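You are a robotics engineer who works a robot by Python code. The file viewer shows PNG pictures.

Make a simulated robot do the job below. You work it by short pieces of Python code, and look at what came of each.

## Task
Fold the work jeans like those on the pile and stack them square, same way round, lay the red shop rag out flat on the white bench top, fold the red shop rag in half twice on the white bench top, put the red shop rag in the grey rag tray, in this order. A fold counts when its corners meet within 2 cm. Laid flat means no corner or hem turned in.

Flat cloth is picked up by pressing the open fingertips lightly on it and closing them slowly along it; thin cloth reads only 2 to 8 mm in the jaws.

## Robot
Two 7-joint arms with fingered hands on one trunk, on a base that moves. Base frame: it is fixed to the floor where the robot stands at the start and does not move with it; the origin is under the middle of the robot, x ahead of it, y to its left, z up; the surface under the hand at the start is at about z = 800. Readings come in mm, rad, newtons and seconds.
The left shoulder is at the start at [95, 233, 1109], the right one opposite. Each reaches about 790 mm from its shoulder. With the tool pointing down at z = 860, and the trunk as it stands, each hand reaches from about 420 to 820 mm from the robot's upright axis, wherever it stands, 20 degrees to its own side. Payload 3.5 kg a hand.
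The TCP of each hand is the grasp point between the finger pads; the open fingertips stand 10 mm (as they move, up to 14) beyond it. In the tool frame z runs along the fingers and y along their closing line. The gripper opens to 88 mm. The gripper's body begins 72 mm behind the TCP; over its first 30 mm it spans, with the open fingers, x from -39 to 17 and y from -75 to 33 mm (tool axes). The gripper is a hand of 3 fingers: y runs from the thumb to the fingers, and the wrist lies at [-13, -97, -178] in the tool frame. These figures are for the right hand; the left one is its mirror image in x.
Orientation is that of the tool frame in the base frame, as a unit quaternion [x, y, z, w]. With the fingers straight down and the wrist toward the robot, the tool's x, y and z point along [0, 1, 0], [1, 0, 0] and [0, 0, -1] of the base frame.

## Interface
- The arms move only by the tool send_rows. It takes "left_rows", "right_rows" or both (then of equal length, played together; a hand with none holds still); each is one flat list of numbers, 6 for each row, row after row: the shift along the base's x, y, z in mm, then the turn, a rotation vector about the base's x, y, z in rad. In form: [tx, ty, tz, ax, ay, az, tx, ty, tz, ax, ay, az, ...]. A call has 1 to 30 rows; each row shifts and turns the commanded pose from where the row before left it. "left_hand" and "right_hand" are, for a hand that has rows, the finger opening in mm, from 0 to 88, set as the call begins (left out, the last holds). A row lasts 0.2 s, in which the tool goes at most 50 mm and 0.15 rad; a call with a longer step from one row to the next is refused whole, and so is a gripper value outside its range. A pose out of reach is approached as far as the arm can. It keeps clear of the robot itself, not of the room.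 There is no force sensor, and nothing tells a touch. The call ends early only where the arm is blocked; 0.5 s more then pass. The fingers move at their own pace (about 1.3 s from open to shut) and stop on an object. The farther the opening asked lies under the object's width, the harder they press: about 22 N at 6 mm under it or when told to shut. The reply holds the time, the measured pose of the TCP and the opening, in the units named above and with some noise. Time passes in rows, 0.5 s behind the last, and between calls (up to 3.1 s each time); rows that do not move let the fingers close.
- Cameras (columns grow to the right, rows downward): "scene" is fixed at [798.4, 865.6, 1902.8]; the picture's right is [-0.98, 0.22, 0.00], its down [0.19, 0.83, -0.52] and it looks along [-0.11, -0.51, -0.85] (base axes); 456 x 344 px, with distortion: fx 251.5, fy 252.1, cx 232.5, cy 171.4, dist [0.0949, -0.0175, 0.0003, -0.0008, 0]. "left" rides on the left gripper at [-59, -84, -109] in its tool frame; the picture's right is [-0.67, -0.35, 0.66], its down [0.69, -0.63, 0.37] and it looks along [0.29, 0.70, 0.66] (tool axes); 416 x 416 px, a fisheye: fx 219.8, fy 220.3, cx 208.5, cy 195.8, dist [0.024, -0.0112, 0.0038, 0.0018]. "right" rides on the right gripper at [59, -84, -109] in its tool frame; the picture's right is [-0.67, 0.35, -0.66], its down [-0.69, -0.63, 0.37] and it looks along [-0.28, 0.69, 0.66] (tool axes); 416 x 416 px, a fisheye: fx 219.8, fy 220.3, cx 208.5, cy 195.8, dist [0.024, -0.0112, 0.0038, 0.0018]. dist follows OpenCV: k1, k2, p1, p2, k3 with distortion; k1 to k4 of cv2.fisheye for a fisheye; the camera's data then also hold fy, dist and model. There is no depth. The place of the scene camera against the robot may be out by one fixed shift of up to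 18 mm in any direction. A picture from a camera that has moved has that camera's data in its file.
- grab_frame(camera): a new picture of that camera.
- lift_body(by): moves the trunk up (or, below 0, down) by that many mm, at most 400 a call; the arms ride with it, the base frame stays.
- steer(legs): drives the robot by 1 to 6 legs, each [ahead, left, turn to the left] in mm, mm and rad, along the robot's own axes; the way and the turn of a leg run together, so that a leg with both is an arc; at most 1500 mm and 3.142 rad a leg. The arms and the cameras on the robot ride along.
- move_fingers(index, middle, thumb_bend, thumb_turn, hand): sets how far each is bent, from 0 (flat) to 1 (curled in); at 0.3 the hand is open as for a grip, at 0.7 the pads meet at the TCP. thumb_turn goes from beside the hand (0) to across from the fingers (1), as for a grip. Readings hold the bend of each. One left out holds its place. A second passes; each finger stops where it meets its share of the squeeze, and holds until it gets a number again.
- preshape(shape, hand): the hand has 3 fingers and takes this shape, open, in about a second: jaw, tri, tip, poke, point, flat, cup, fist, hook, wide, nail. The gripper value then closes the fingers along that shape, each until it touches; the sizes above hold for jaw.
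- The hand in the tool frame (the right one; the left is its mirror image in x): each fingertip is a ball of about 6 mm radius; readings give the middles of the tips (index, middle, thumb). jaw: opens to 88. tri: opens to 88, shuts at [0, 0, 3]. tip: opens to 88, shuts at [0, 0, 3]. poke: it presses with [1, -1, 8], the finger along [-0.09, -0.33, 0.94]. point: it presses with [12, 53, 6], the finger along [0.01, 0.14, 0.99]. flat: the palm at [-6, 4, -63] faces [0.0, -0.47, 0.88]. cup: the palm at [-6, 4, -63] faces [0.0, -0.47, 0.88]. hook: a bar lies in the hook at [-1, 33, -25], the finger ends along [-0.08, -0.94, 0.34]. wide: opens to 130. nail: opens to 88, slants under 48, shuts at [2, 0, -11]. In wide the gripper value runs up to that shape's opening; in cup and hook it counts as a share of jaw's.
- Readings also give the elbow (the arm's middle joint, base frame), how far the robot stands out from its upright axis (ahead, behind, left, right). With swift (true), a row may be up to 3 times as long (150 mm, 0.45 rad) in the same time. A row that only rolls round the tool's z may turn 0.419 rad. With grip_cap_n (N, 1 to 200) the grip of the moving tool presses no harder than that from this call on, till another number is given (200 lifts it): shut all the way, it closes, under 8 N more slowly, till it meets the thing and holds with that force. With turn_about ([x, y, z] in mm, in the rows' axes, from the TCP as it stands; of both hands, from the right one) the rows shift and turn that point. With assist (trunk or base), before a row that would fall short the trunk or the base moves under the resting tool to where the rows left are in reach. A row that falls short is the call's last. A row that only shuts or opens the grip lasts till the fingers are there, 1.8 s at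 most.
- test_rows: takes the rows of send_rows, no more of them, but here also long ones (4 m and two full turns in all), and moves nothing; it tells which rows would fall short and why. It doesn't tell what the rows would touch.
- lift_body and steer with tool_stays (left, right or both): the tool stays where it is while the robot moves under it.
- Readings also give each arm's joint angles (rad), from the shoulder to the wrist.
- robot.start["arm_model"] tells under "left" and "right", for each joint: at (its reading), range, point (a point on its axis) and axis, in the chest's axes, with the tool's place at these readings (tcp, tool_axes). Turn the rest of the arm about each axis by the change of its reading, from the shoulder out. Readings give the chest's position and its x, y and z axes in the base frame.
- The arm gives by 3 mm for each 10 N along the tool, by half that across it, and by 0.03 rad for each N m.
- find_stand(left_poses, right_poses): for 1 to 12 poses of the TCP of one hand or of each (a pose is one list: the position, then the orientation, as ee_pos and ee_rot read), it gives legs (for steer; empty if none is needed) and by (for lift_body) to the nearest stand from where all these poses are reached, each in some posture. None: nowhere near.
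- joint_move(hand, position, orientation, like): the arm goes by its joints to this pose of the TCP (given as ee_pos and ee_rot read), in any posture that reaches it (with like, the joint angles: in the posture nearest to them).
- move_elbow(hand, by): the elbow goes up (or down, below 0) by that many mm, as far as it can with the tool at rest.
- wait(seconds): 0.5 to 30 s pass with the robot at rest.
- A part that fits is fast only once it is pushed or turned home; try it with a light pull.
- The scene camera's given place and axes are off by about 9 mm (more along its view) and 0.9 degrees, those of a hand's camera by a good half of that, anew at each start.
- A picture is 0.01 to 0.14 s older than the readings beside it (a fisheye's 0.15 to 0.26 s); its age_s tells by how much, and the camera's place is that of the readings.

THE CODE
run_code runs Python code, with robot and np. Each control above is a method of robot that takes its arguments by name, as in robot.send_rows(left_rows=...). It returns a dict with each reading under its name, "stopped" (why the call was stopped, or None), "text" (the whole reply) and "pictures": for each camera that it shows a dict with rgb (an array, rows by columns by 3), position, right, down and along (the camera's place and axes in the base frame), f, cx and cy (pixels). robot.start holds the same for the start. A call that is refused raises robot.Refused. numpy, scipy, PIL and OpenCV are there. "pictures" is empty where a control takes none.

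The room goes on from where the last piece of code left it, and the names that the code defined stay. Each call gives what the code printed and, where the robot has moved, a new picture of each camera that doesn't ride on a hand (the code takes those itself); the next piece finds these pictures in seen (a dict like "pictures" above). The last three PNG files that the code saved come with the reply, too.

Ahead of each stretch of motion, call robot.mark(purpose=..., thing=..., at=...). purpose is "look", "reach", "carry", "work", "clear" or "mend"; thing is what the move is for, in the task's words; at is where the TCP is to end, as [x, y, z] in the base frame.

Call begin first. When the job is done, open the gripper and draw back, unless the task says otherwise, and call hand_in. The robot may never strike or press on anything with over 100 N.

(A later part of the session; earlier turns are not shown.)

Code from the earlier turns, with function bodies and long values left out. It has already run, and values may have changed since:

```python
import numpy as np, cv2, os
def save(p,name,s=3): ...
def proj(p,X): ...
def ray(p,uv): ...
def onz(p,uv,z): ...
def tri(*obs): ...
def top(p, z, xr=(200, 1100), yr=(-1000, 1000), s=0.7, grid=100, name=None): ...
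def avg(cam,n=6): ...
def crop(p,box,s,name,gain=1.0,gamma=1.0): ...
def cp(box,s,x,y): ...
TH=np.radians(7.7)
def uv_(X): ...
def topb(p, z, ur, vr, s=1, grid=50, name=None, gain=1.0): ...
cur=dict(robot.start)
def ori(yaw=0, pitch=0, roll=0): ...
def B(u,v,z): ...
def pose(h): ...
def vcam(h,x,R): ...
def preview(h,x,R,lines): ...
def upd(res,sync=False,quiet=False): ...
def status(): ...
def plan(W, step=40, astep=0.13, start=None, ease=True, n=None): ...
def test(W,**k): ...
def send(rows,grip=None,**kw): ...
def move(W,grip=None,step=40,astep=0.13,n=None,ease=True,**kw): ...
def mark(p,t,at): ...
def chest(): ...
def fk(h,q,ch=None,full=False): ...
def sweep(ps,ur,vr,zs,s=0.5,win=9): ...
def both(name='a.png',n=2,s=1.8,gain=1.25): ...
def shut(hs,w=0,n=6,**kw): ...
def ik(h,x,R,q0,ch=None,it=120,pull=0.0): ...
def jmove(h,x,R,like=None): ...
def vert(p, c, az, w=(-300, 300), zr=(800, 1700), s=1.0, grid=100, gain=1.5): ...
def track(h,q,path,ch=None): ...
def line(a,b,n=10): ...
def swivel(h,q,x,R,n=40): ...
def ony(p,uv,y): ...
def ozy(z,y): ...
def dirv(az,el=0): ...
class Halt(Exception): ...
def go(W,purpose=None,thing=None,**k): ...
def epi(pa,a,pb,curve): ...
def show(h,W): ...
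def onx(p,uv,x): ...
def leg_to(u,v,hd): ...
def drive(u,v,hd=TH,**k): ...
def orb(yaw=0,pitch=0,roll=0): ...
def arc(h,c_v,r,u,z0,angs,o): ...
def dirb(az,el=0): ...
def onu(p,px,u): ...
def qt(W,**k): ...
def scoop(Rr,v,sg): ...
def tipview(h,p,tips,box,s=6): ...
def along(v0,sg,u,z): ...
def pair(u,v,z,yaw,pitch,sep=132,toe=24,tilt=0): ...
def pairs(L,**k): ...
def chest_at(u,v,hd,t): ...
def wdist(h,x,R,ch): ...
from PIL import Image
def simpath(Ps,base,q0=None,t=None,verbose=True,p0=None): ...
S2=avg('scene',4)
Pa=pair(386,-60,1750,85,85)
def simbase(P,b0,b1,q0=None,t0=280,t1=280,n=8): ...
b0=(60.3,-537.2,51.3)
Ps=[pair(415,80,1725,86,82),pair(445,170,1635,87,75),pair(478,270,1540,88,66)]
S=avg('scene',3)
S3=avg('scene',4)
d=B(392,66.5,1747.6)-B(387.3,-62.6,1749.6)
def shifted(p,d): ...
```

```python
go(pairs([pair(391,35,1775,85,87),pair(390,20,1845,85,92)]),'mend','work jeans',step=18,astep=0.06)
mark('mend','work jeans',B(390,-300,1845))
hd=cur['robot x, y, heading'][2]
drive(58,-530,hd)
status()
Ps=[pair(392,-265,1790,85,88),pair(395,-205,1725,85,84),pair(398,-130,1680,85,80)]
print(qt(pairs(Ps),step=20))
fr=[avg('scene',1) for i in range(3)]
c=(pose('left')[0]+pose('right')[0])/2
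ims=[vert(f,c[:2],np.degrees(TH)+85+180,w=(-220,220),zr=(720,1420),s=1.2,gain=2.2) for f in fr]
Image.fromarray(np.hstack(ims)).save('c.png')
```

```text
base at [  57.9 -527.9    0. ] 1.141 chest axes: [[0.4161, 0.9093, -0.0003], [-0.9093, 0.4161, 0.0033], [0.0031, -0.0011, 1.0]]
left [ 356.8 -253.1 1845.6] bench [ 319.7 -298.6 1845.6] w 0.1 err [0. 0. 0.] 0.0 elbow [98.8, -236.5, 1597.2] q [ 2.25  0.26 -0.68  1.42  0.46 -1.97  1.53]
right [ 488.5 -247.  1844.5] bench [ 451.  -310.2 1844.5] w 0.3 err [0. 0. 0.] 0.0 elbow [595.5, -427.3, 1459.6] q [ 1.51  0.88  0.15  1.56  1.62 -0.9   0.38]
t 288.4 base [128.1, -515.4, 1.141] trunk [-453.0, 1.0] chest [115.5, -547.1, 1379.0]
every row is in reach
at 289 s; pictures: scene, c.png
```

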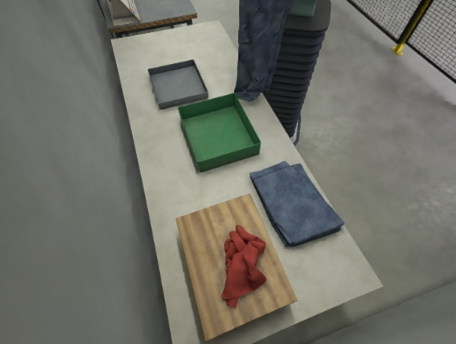

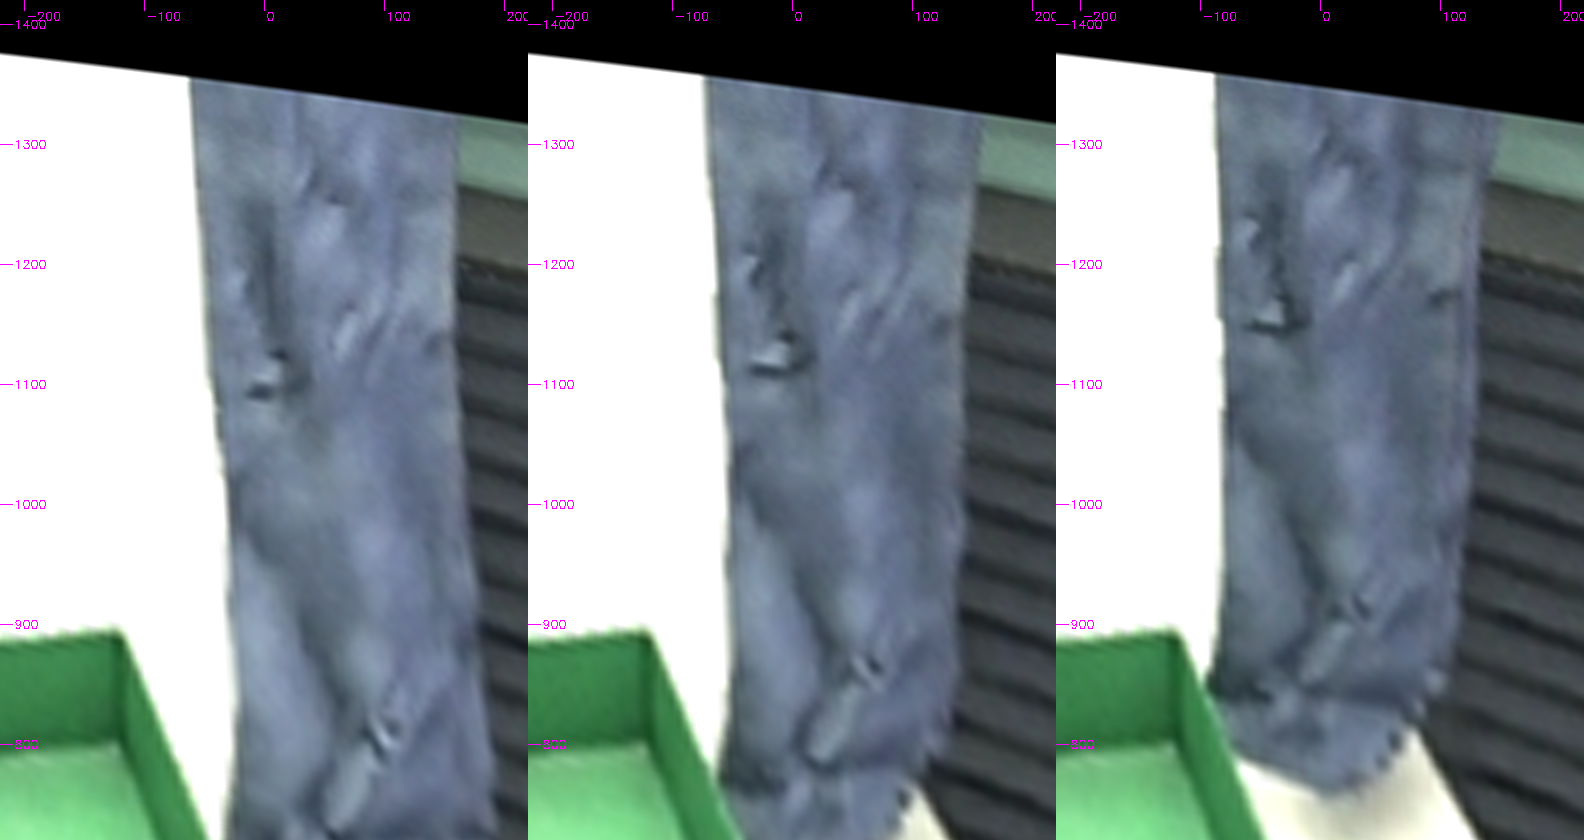

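```python
fr=[avg('scene',1) for i in range(4)]
print([float(np.abs(np.asarray(a['rgb'],float)-np.asarray(b['rgb'],float))[60:120,230:300].mean().round(1)) for a,b in zip(fr,fr[1:])])
Ps=[pair(392,-245,1790,85,88),pair(395,-180,1725,85,84),pair(398,-110,1680,85,80)]
go(pairs(Ps),'work','work jeans',step=34,astep=0.1)
status()
S=avg('scene',3)
crop(S,(225,50,325,160),9,'b.png',gain=2.4)
topb(S,803,(200,650),(-350,150),s=1.8,name='c.png',gain=2.0)
```

```text
[8.0, 5.8, 1.7]
left [ 341.9  -52.7 1678.3] bench [ 331.8  -98.  1678.3] w 0.1 err [-1.3  6.1 -1.7] 0.006 elbow [38.8, -123.3, 1468.9] q [ 1.72  0.46 -0.76  1.7   0.34 -1.88  1.71]
right [ 473.2  -45.1 1678.3] bench [ 462.9 -108.1 1678.3] w 0.3 err [-1.9  7.5 -1.7] 0.008 elbow [557.2, -368.8, 1369.3] q [ 1.29  0.58 -0.    1.44  1.57 -0.74  0.02]
t 295.5 base [128.0, -515.2, 1.141] trunk [-453.0, 1.0] chest [114.7, -540.6, 1377.3]
at 296 s; pictures: scene, b.png, c.png
```

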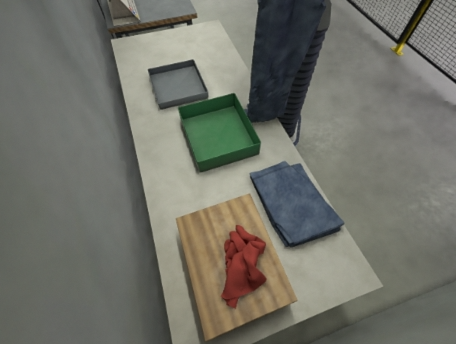

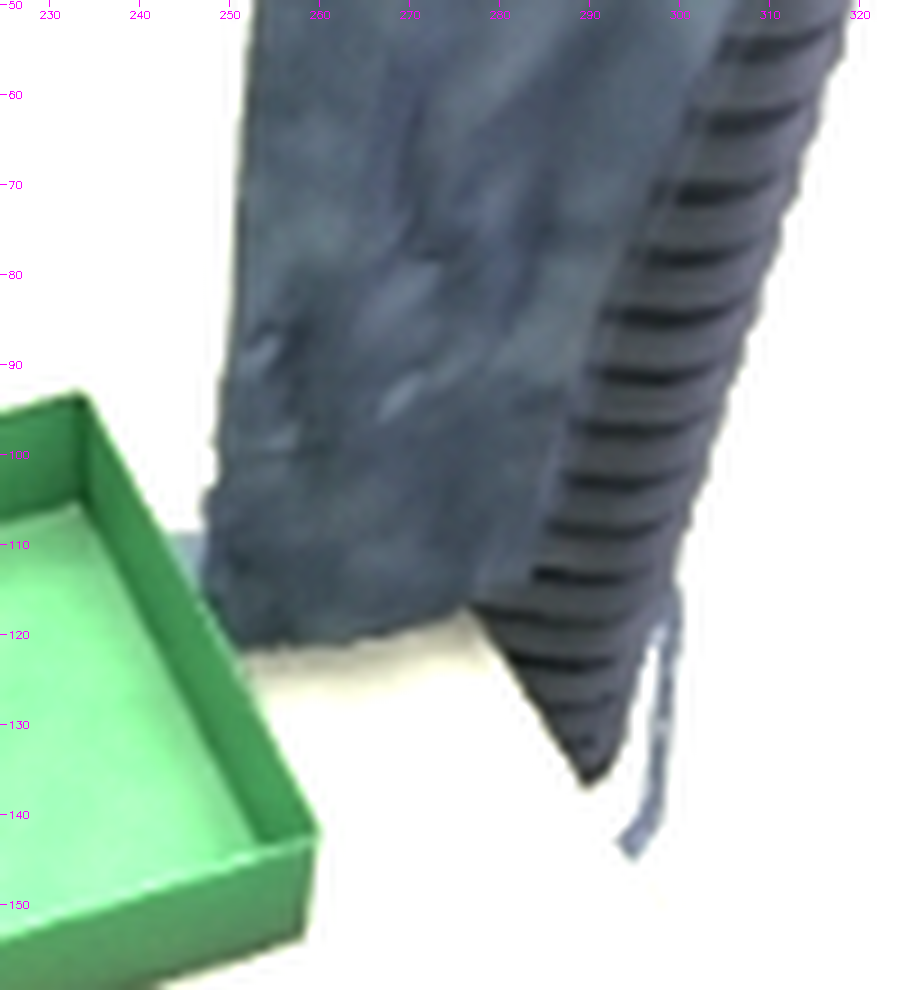

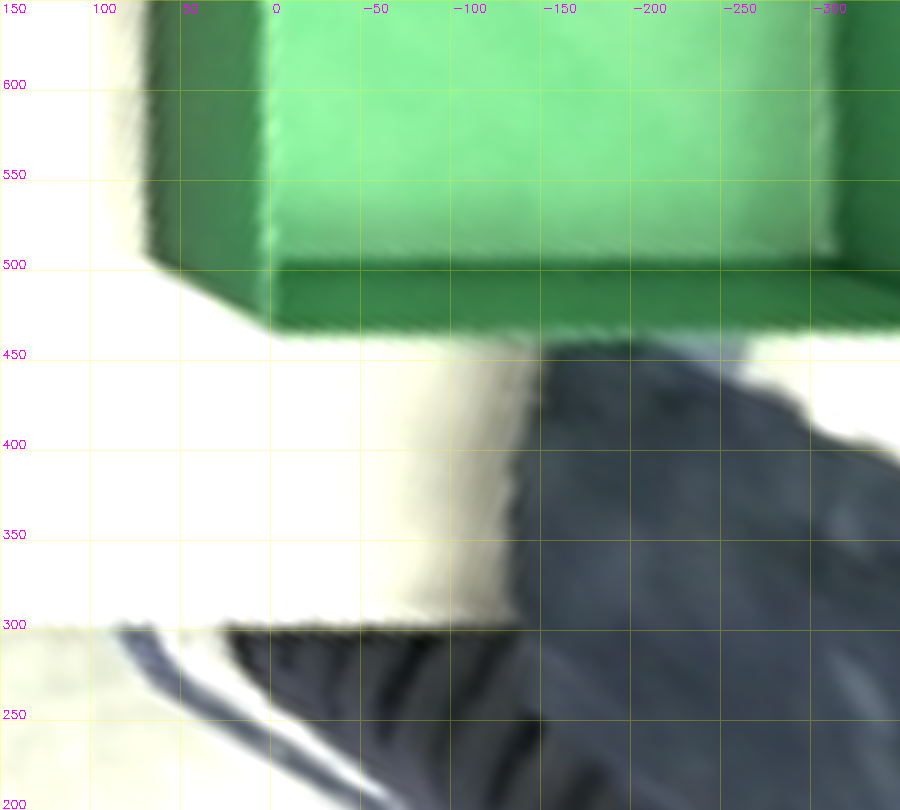

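```python
mark('work','work jeans',B(400,95,1678))
hd=cur['robot x, y, heading'][2]
drive(60,-330,hd)
drive(55,-150,hd,tool_stays='both')
status()
S=avg('scene',3)
crop(S,(235,70,345,190),8,'b.png',gain=2.4)
topb(S,803,(200,650),(-250,300),s=1.7,name='c.png',gain=2.0)
```

```text
base at [  58.2 -327.1    0. ] 1.134 chest axes: [[0.4175, 0.9086, -0.0056], [-0.9087, 0.4175, -0.0003], [0.0021, 0.0053, 1.0]]
base at [  53.8 -154.8    0. ] 1.15 chest axes: [[0.4091, 0.9125, -0.0026], [-0.9125, 0.4091, 0.0017], [0.0026, 0.0017, 1.0]]
left [ 318.8  145.3 1677.2] bench [ 335.4  101.3 1677.2] w 0.1 err [0. 0. 0.] 0.0 elbow [101.0, 169.3, 1461.7] q [ 1.83 -0.   -0.64  1.74  0.34 -2.38  1.71]
right [ 449.3  152.2 1678.5] bench [ 465.6   90.6 1678.5] w 0.3 err [0. 0. 0.] 0.0 elbow [574.9, -104.2, 1342.8] q [ 1.    0.93  0.25  1.93  1.68 -0.88  0.46]
t 303.2 base [74.1, -146.2, 1.15] trunk [-453.0, 1.0] chest [63.8, -167.9, 1378.4]
at 304 s; pictures: scene, b.png, c.png
```

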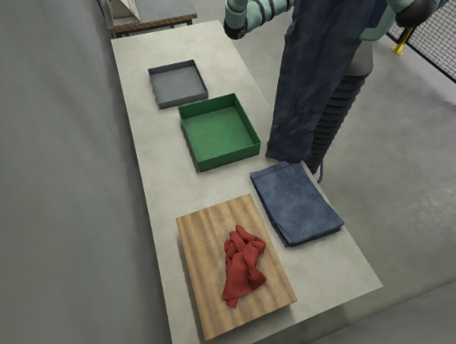

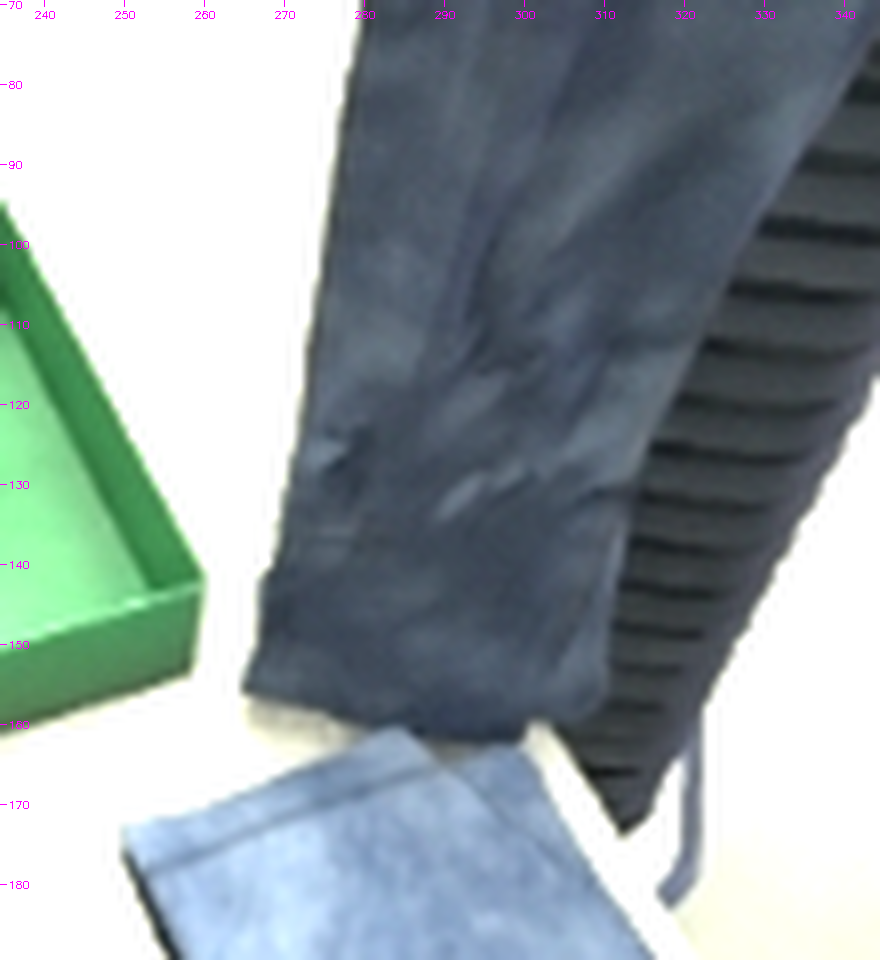

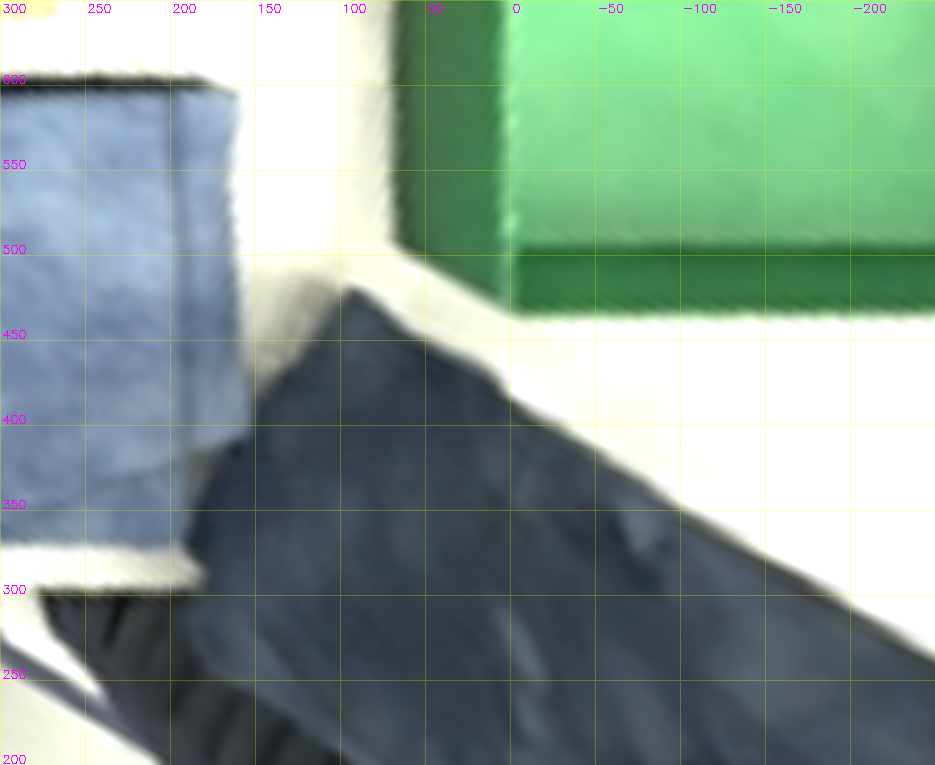

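```python
go(pairs([pair(404,85,1770,85,86),pair(408,70,1848,85,92)]),'mend','work jeans',step=22,astep=0.06)
mark('mend','work jeans',B(410,-165,1848))
hd=cur['robot x, y, heading'][2]
drive(56,-390,hd)
status()
Ps=[pair(412,-105,1790,86,88),pair(412,-40,1725,86,84),pair(414,32,1680,86,80),pair(425,100,1620,87,76)]
print(qt(pairs(Ps),step=30))
fr=[avg('scene',1) for i in range(6)]
print([float(np.abs(np.asarray(a['rgb'],float)-np.asarray(b['rgb'],float))[60:140,230:320].mean().round(1)) for a,b in zip(fr,fr[1:])])
c=(pose('left')[0]+pose('right')[0])/2
ims=[vert(f,c[:2],np.degrees(TH)+85+180,w=(-220,220),zr=(720,1420),s=1.2,gain=2.2) for f in fr[-3:]]
Image.fromarray(np.hstack(ims)).save('c.png')
```

```text
base at [  55.4 -381.5    0. ] 1.145 chest axes: [[0.4103, 0.912, -0.0004], [-0.9119, 0.4103, 0.0035], [0.0034, -0.001, 1.0]]
left [ 365.4 -115.5 1848.2] bench [ 346.6 -163.4 1848.2] w 0.1 err [0. 0. 0.] 0.0 elbow [65.6, -121.8, 1634.5] q [ 2.4   0.31 -0.93  1.29  0.64 -1.91  1.71]
right [ 497.7 -111.4 1845.8] bench [ 478.3 -177.1 1845.8] w 0.3 err [0. 0. 0.] 0.0 elbow [587.2, -294.3, 1460.5] q [ 1.49  0.94  0.17  1.51  1.72 -0.9   0.3 ]
t 310.1 base [106.0, -370.6, 1.145] trunk [-454.0, 0.0] chest [97.7, -401.6, 1379.7]
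every row is in reach
[5.9, 5.2, 6.8, 8.5, 8.2]
at 311 s; pictures: scene, c.png
```

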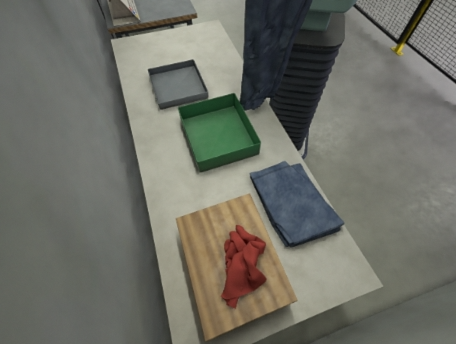

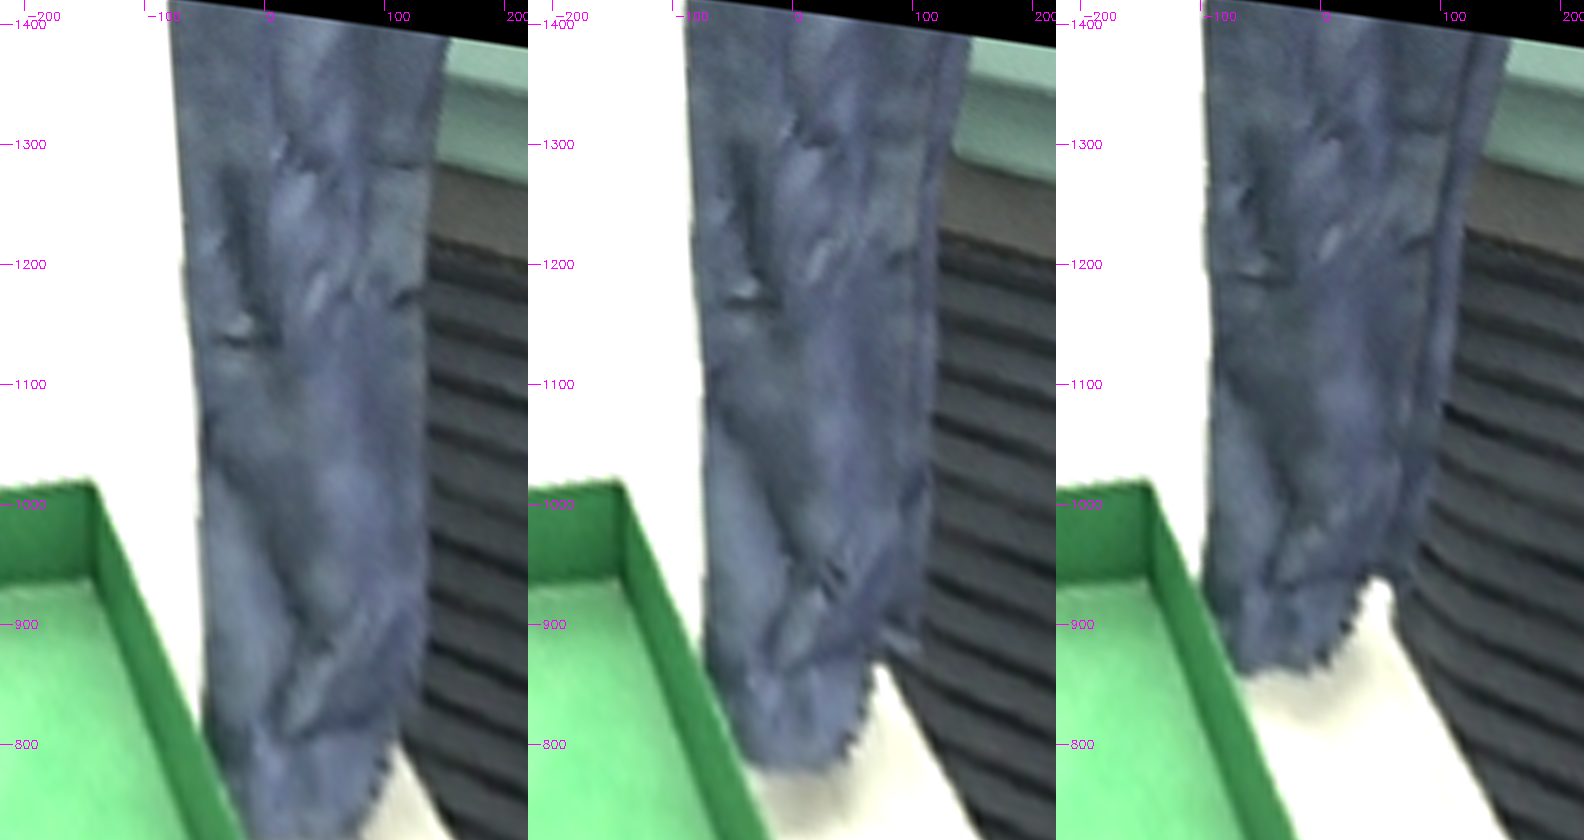

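```python
upd(robot.wait(seconds=5))
fr=[avg('scene',1) for i in range(8)]
print([float(np.abs(np.asarray(a['rgb'],float)-np.asarray(b['rgb'],float))[60:140,230:320].mean().round(1)) for a,b in zip(fr,fr[1:])])
ims=[vert(f,c[:2],np.degrees(TH)+85+180,w=(-200,200),zr=(720,1300),s=1.1,gain=2.2) for f in fr[::2]]
Image.fromarray(np.hstack(ims)).save('c.png')
```

```text
[1.3, 1.2, 1.2, 1.2, 1.4, 1.1, 1.3]
at 321 s; pictures: scene, c.png
```

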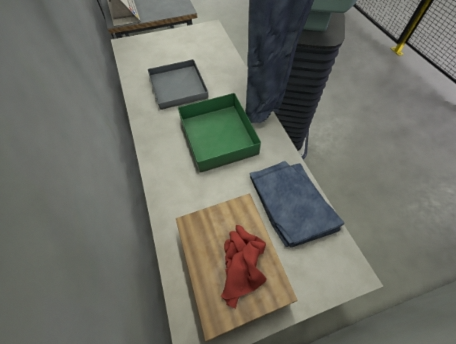

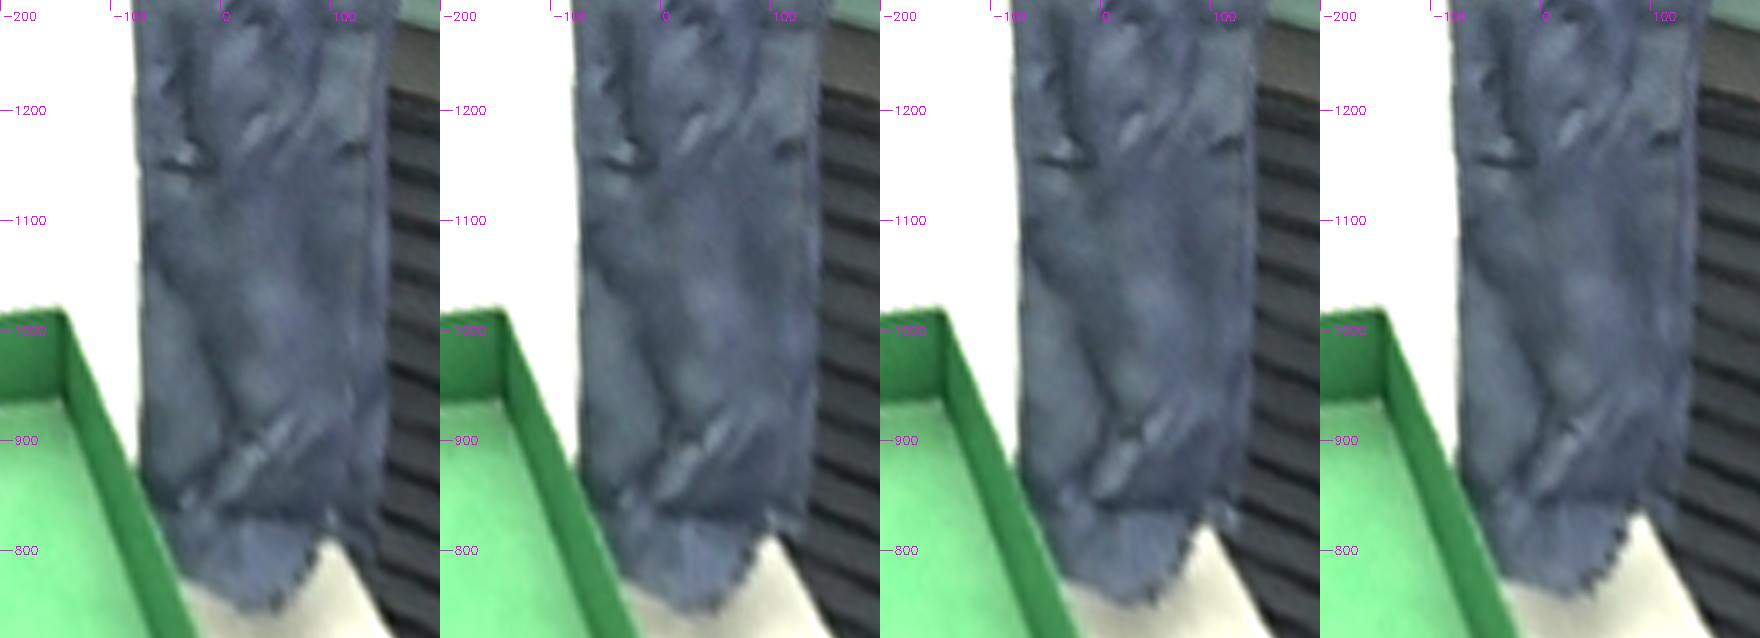

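```python
Ps=[pair(412,-111,1790,86,88),pair(412,-46,1725,86,84),pair(414,24,1678,86,80)]
go(pairs(Ps),'work','work jeans',step=34,astep=0.1)
status()
S=avg('scene',3)
crop(S,(235,70,335,180),9,'b.png',gain=2.4)
topb(S,803,(200,650),(-250,250),s=1.8,name='c.png',gain=2.0)
```

```text
left [ 338.8   81.8 1676.2] bench [ 346.7   35.7 1676.2] w 0.1 err [-2.4  6.8 -1.8] 0.004 elbow [12.2, 5.3, 1518.5] q [ 1.89  0.52 -1.    1.66  0.52 -1.95  1.96]
right [ 468.7   91.4 1677.8] bench [ 476.7   27.8 1677.8] w 0.3 err [-4.2  7.9 -0.2] 0.003 elbow [546.5, -230.2, 1367.5] q [ 1.28  0.61  0.02  1.42  1.65 -0.76 -0.02]
t 326.2 base [106.0, -370.5, 1.145] trunk [-454.0, 0.0] chest [96.3, -397.2, 1379.1]
at 327 s; pictures: scene, b.png, c.png
```

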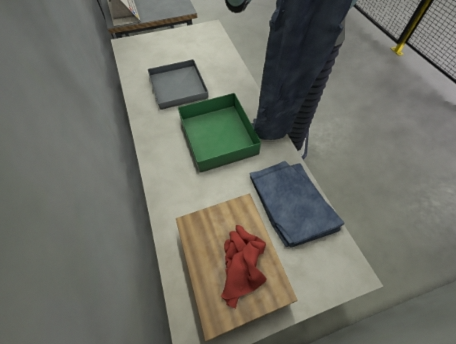

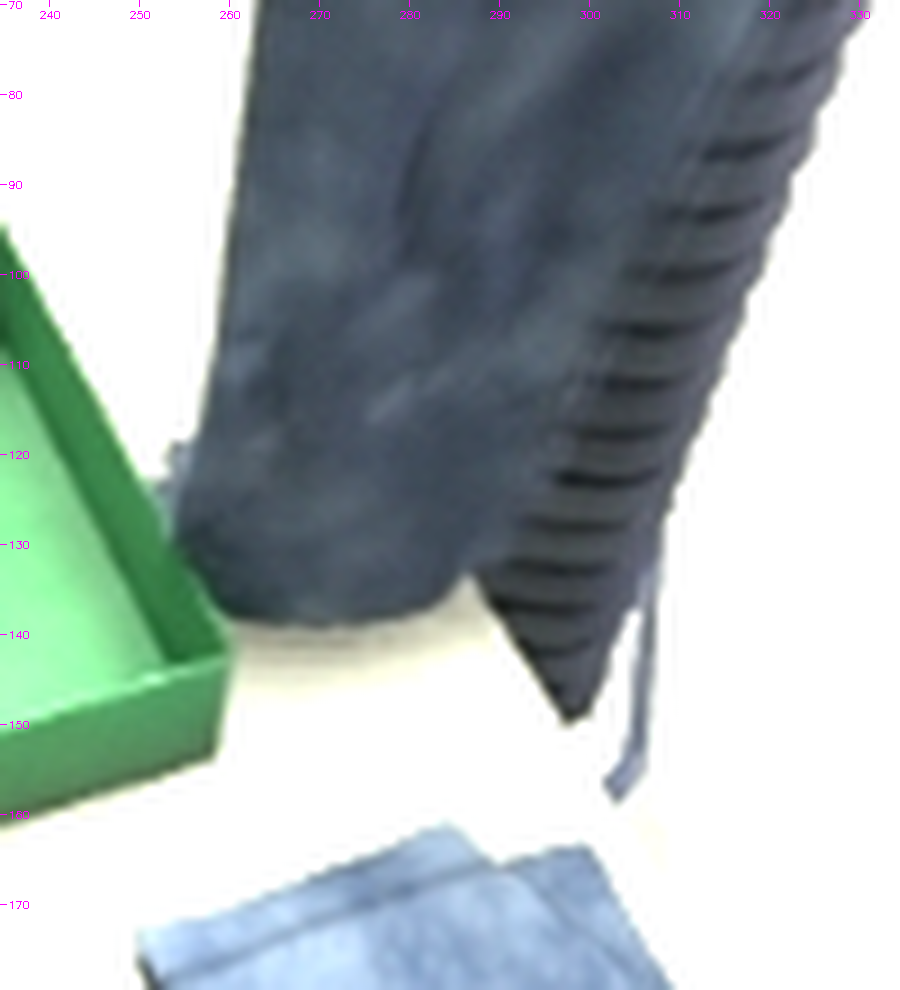

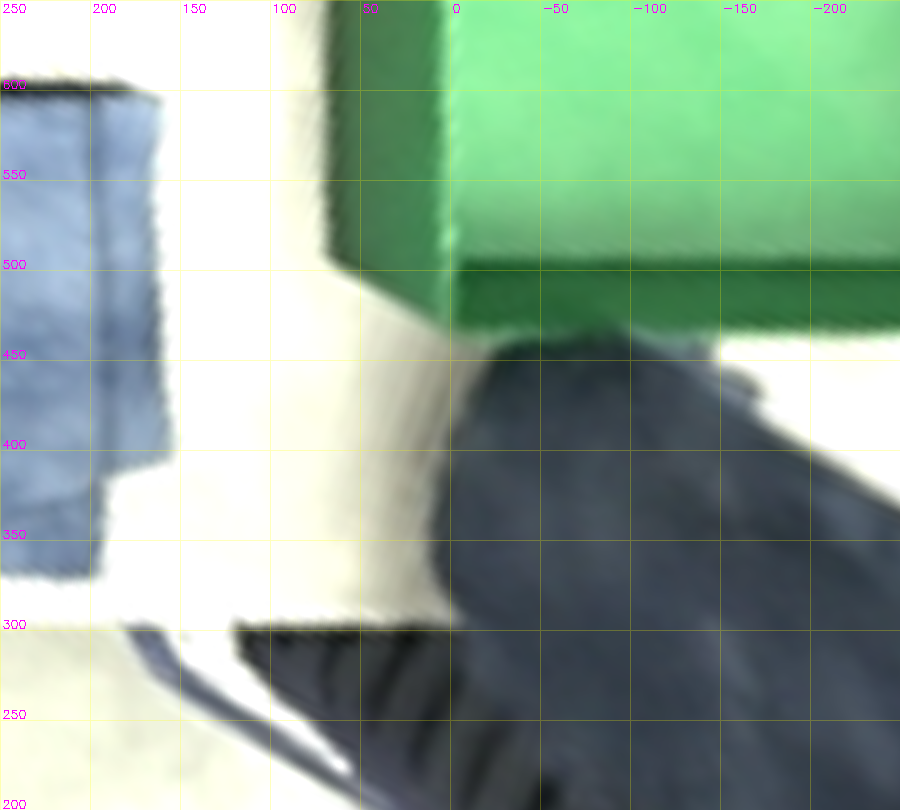

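```python
Ps=[pair(418,95,1622,86,77),pair(440,150,1572,87,72)]
go(pairs(Ps),'work','work jeans',step=20,astep=0.1)
hd=cur['robot x, y, heading'][2]
drive(55,-100,hd,tool_stays='both')
status()
S=avg('scene',3)
crop(S,(235,20,375,200),6,'b.png',gain=2.4)
topb(S,803,(200,650),(-250,300),s=1.7,name='c.png',gain=2.0)
```

```text
base at [  58.  -107.9    0. ] 1.145 chest axes: [[0.4139, 0.9103, -0.0028], [-0.9103, 0.4139, 0.0023], [0.0033, 0.0016, 1.0]]
left [ 353.9  205.  1570.9] bench [ 378.2  155.7 1570.9] w 0.1 err [0. 0. 0.] 0.0 elbow [103.8, 216.8, 1414.7] q [ 1.68 -0.06 -0.84  1.72  0.5  -2.64  2.12]
right [ 485.2  212.5 1571.8] bench [ 509.3  145.6 1571.8] w 0.3 err [0. 0. 0.] 0.0 elbow [572.5, -99.6, 1280.0] q [ 0.72  0.89  0.3   1.93  1.91 -0.9   0.19]
t 338.8 base [71.9, -99.2, 1.145] trunk [-457.0, -2.0] chest [63.4, -124.4, 1382.6]
at 339 s; pictures: scene, b.png, c.png
```

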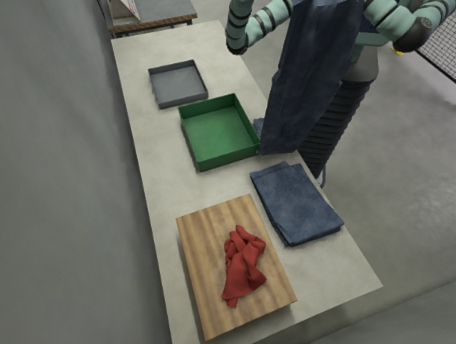

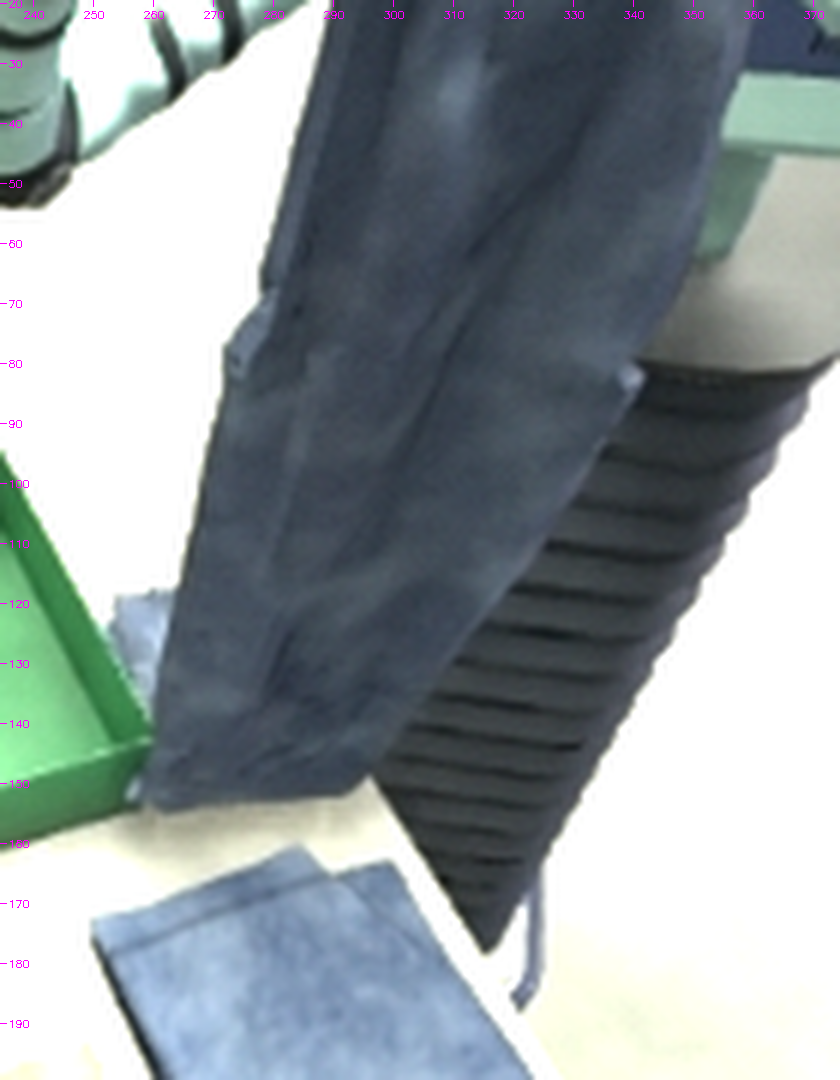

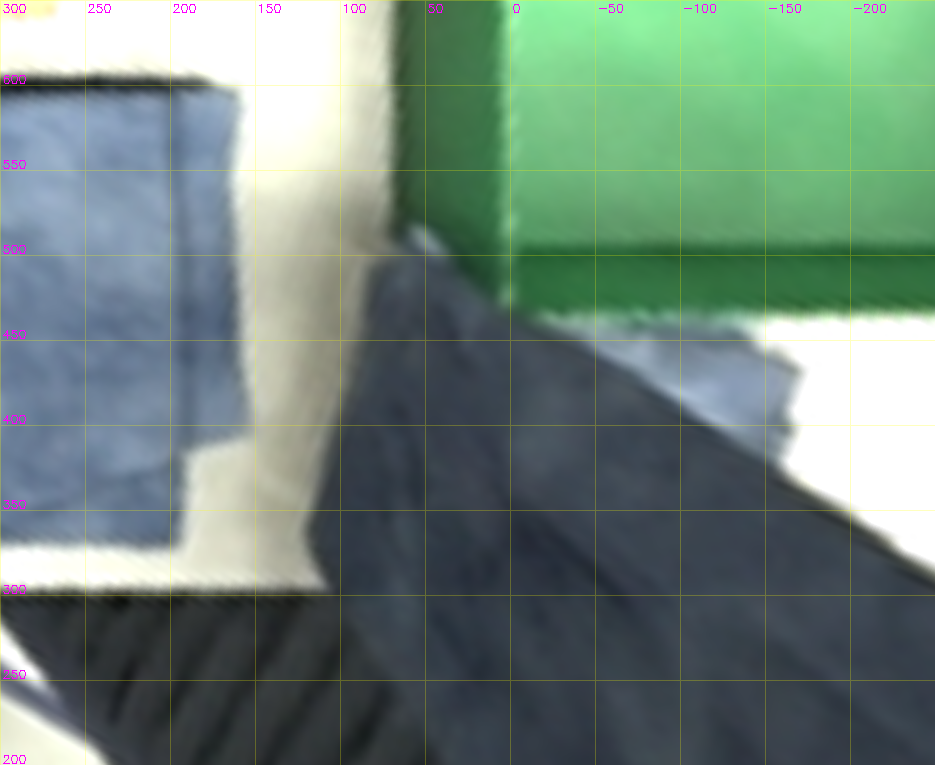

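```python
Ps=[pair(480,290,1552,88,66)]
go(pairs(Ps),'work','work jeans',step=14,astep=0.1)
status()
S=avg('scene',3)
crop(S,(235,0,385,200),5,'b.png',gain=2.4)
topb(S,803,(200,650),(-250,300),s=1.7,name='c.png',gain=2.0)
```

```text
left [ 370.7  344.3 1554.2] bench [ 413.5  291.5 1554.2] w 0.1 err [-0.4 -0.8  2.2] 0.009 elbow [48.2, 261.3, 1452.7] q [ 1.74  0.22 -1.    1.51  0.58 -2.21  2.19]
right [ 502.   359.6 1554.8] bench [ 545.7  289.1 1554.8] w 0.3 err [-0.5  1.3  2.8] 0.009 elbow [537.4, -2.5, 1319.1] q [ 1.05  0.7   0.05  1.41  1.92 -0.97 -0.1 ]
t 342.0 base [71.9, -99.3, 1.145] trunk [-457.0, -2.0] chest [62.6, -123.0, 1381.4]
at 343 s; pictures: scene, b.png, c.png
```

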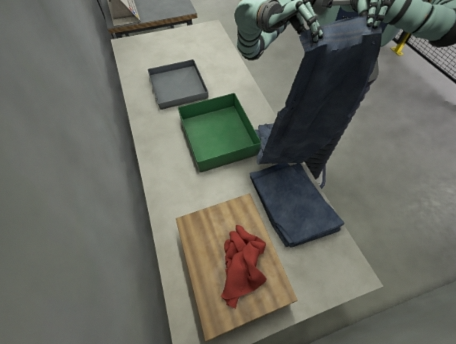

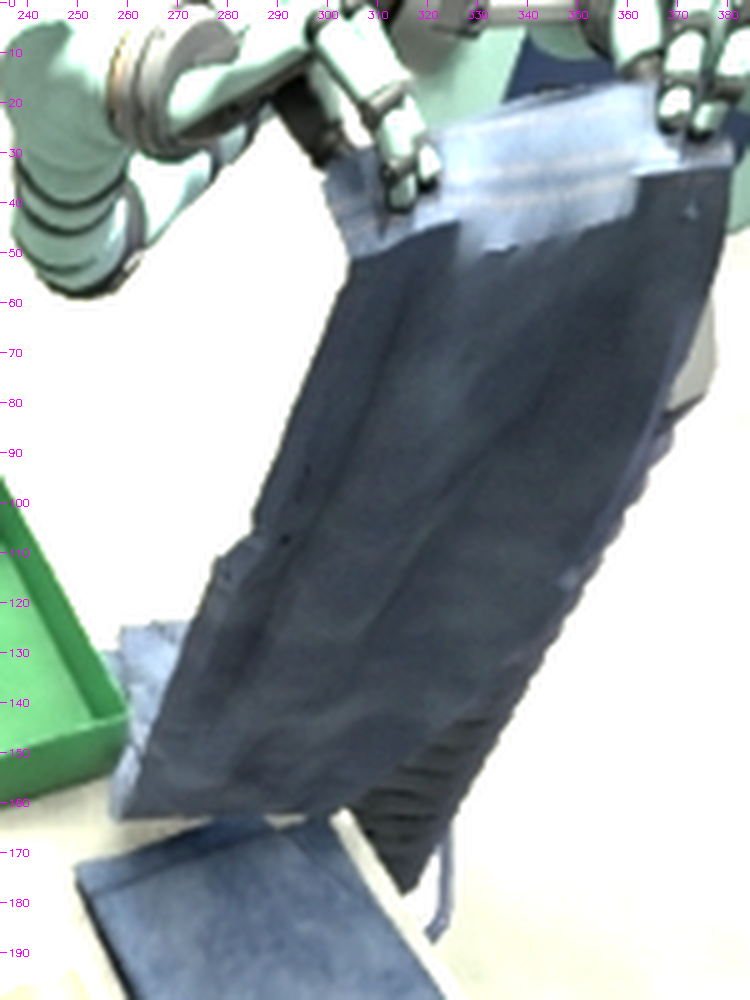

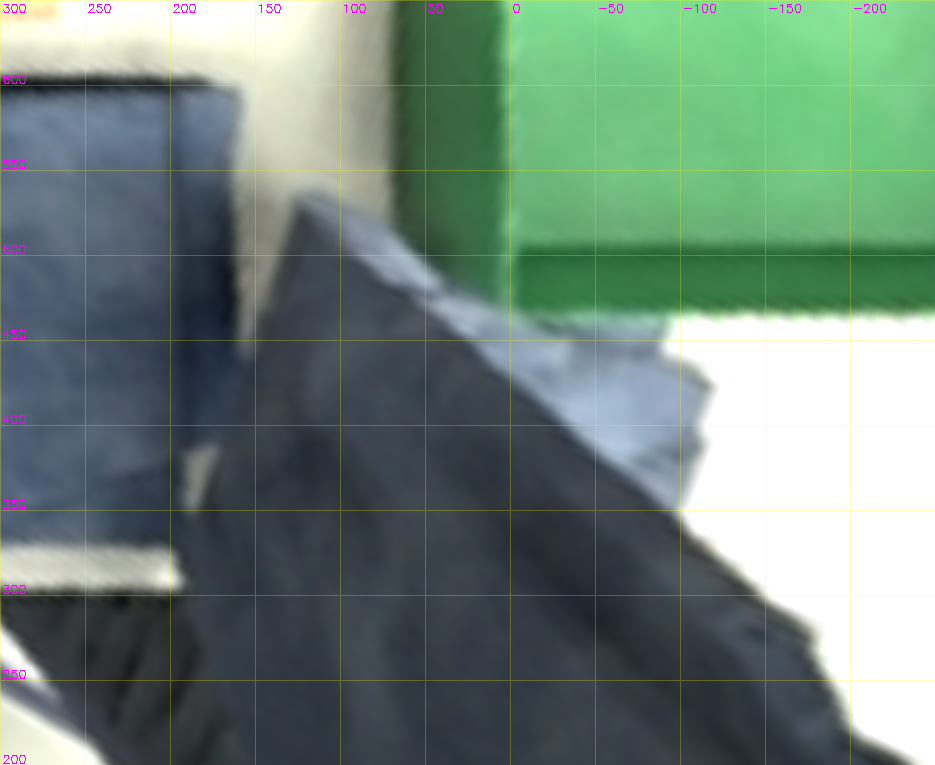

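```python
a=topb(S2,837,(280,660),(130,600),s=2.0,name='c.png',gain=1.8)
c=(pose('left')[0]+pose('right')[0])/2
im=vert(S,uv_([0,0,0])[:2]*0+B(480,275,0)[:2],np.degrees(TH)+88+180,w=(-250,300),zr=(780,1650),s=1.15,gain=2.6,grid=50)
Image.fromarray(im).save('b.png')
print(uv_(onz(S,(259,124.5),808)),uv_(onz(S,(258,130),803)))
```

```text
[ 424.2 -115.8  808. ] [443.5 -84.2 803. ]
at 343 s; pictures: c.png, b.png
```

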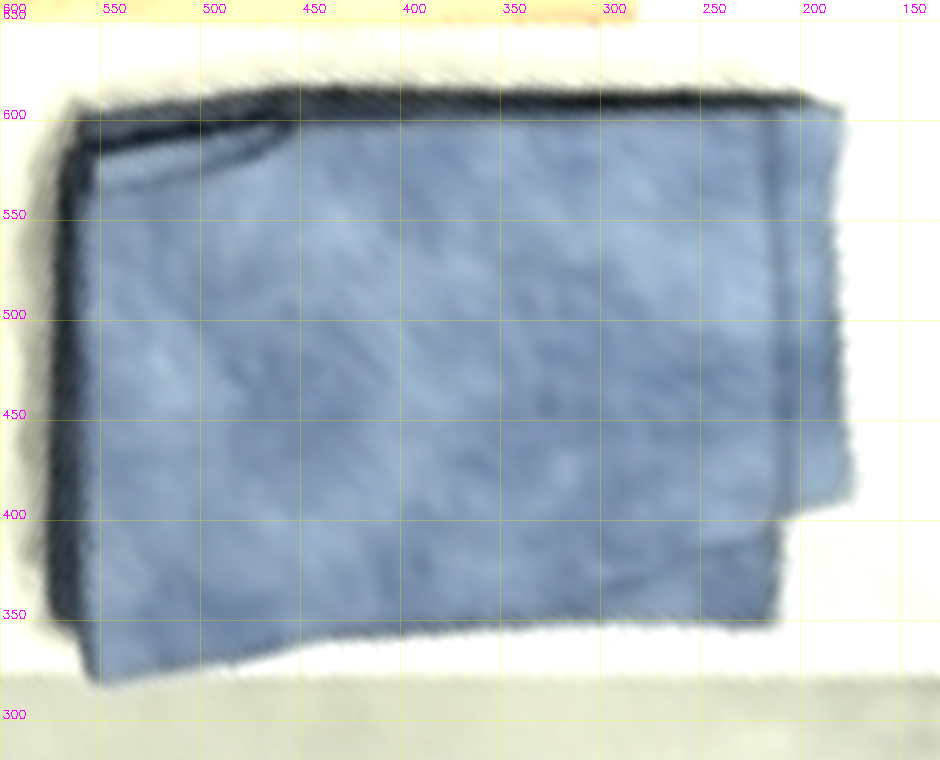

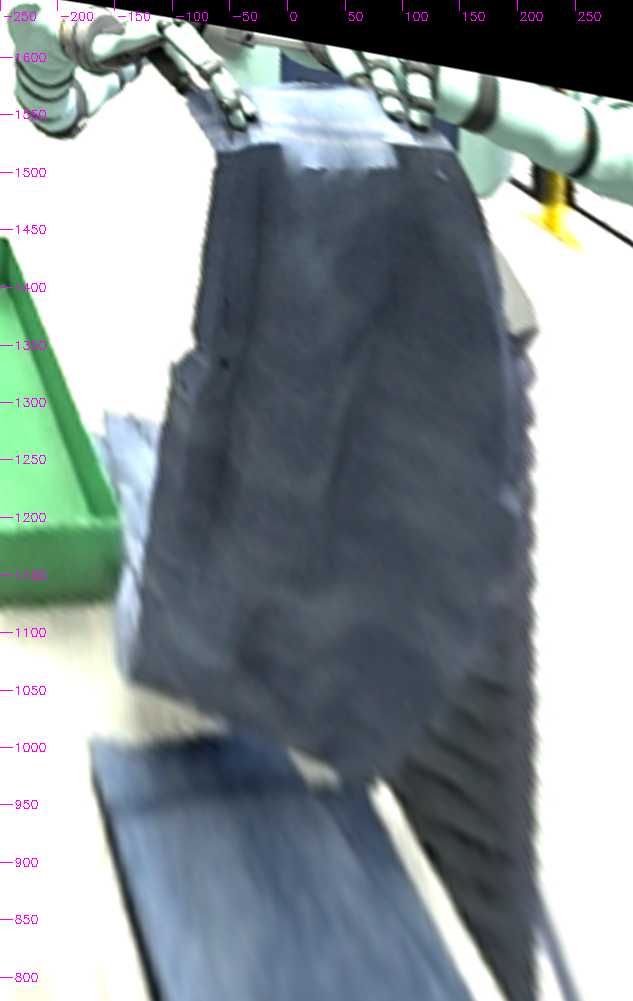

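```python
Ps=[pair(482,290,1492,89,62),pair(484,345,1438,90,58),pair(485,410,1373,90,53)]
print(qt(pairs(Ps),step=18))
simpath(Ps,(58,-108,57.9))
```

```text
every row is in reach
left [ 416.  291. 1492.] [ 1.63  0.17 -1.02  1.51  0.56 -2.26  2.28] 0 0.0 wd 465 elb [  90.  252. 1412.]
left [ 418.  345. 1438.] [ 1.56  0.24 -1.1   1.45  0.52 -2.11  2.33] 0 0.0 wd 476 elb [  72.  268. 1394.]
left [ 419.  410. 1373.] [ 1.5   0.3  -1.2   1.33  0.47 -1.86  2.36] 0 0.0 wd 497 elb [  53.  282. 1379.]
right [ 548.  289. 1492.] [ 0.95  0.68  0.05  1.4   1.97 -1.02 -0.17] 0 0.0 wd 483 elb [ 528.  -86. 1289.]
right [ 550.  345. 1438.] [ 1.02  0.56  0.01  1.16  1.98 -1.05 -0.34] 0 0.0 wd 521 elb [ 507.  -50. 1290.]
right [ 551.  410. 1373.] [ 1.17  0.43  0.01  0.73  1.99 -1.08 -0.62] 0 0.0 wd 569 elb [ 478.   -3. 1317.]
at 344 s; pictures: scene
```

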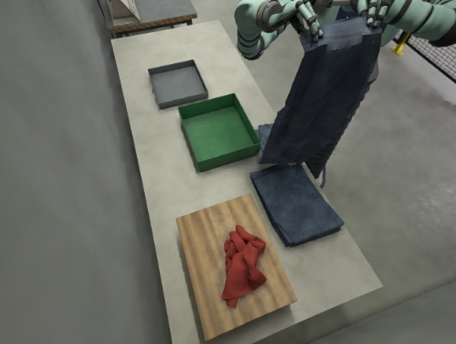

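```python
go(pairs(Ps),'work','work jeans',step=18,astep=0.1)
status()
S=avg('scene',3)
crop(S,(235,40,405,250),5,'b.png',gain=2.4)
topb(S,840,(250,680),(-200,600),s=1.5,name='c.png',gain=2.0)
```

```text
left [ 358.3  461.3 1376.7] bench [ 416.9  409.1 1376.7] w 0.1 err [-2.  -1.1  3.7] 0.005 elbow [13.2, 290.0, 1377.2] q [ 1.48  0.3  -1.19  1.38  0.47 -1.91  2.37]
right [ 489.6  481.1 1373.5] bench [ 549.6  411.2 1373.5] w 0.3 err [-1.5  1.   0.5] 0.002 elbow [476.1, 55.8, 1309.1] q [ 1.13  0.43 -0.    0.83  1.97 -1.06 -0.57]
t 348.1 base [71.9, -99.3, 1.145] trunk [-457.0, -2.0] chest [61.7, -122.4, 1381.4]
at 349 s; pictures: scene, b.png, c.png
```

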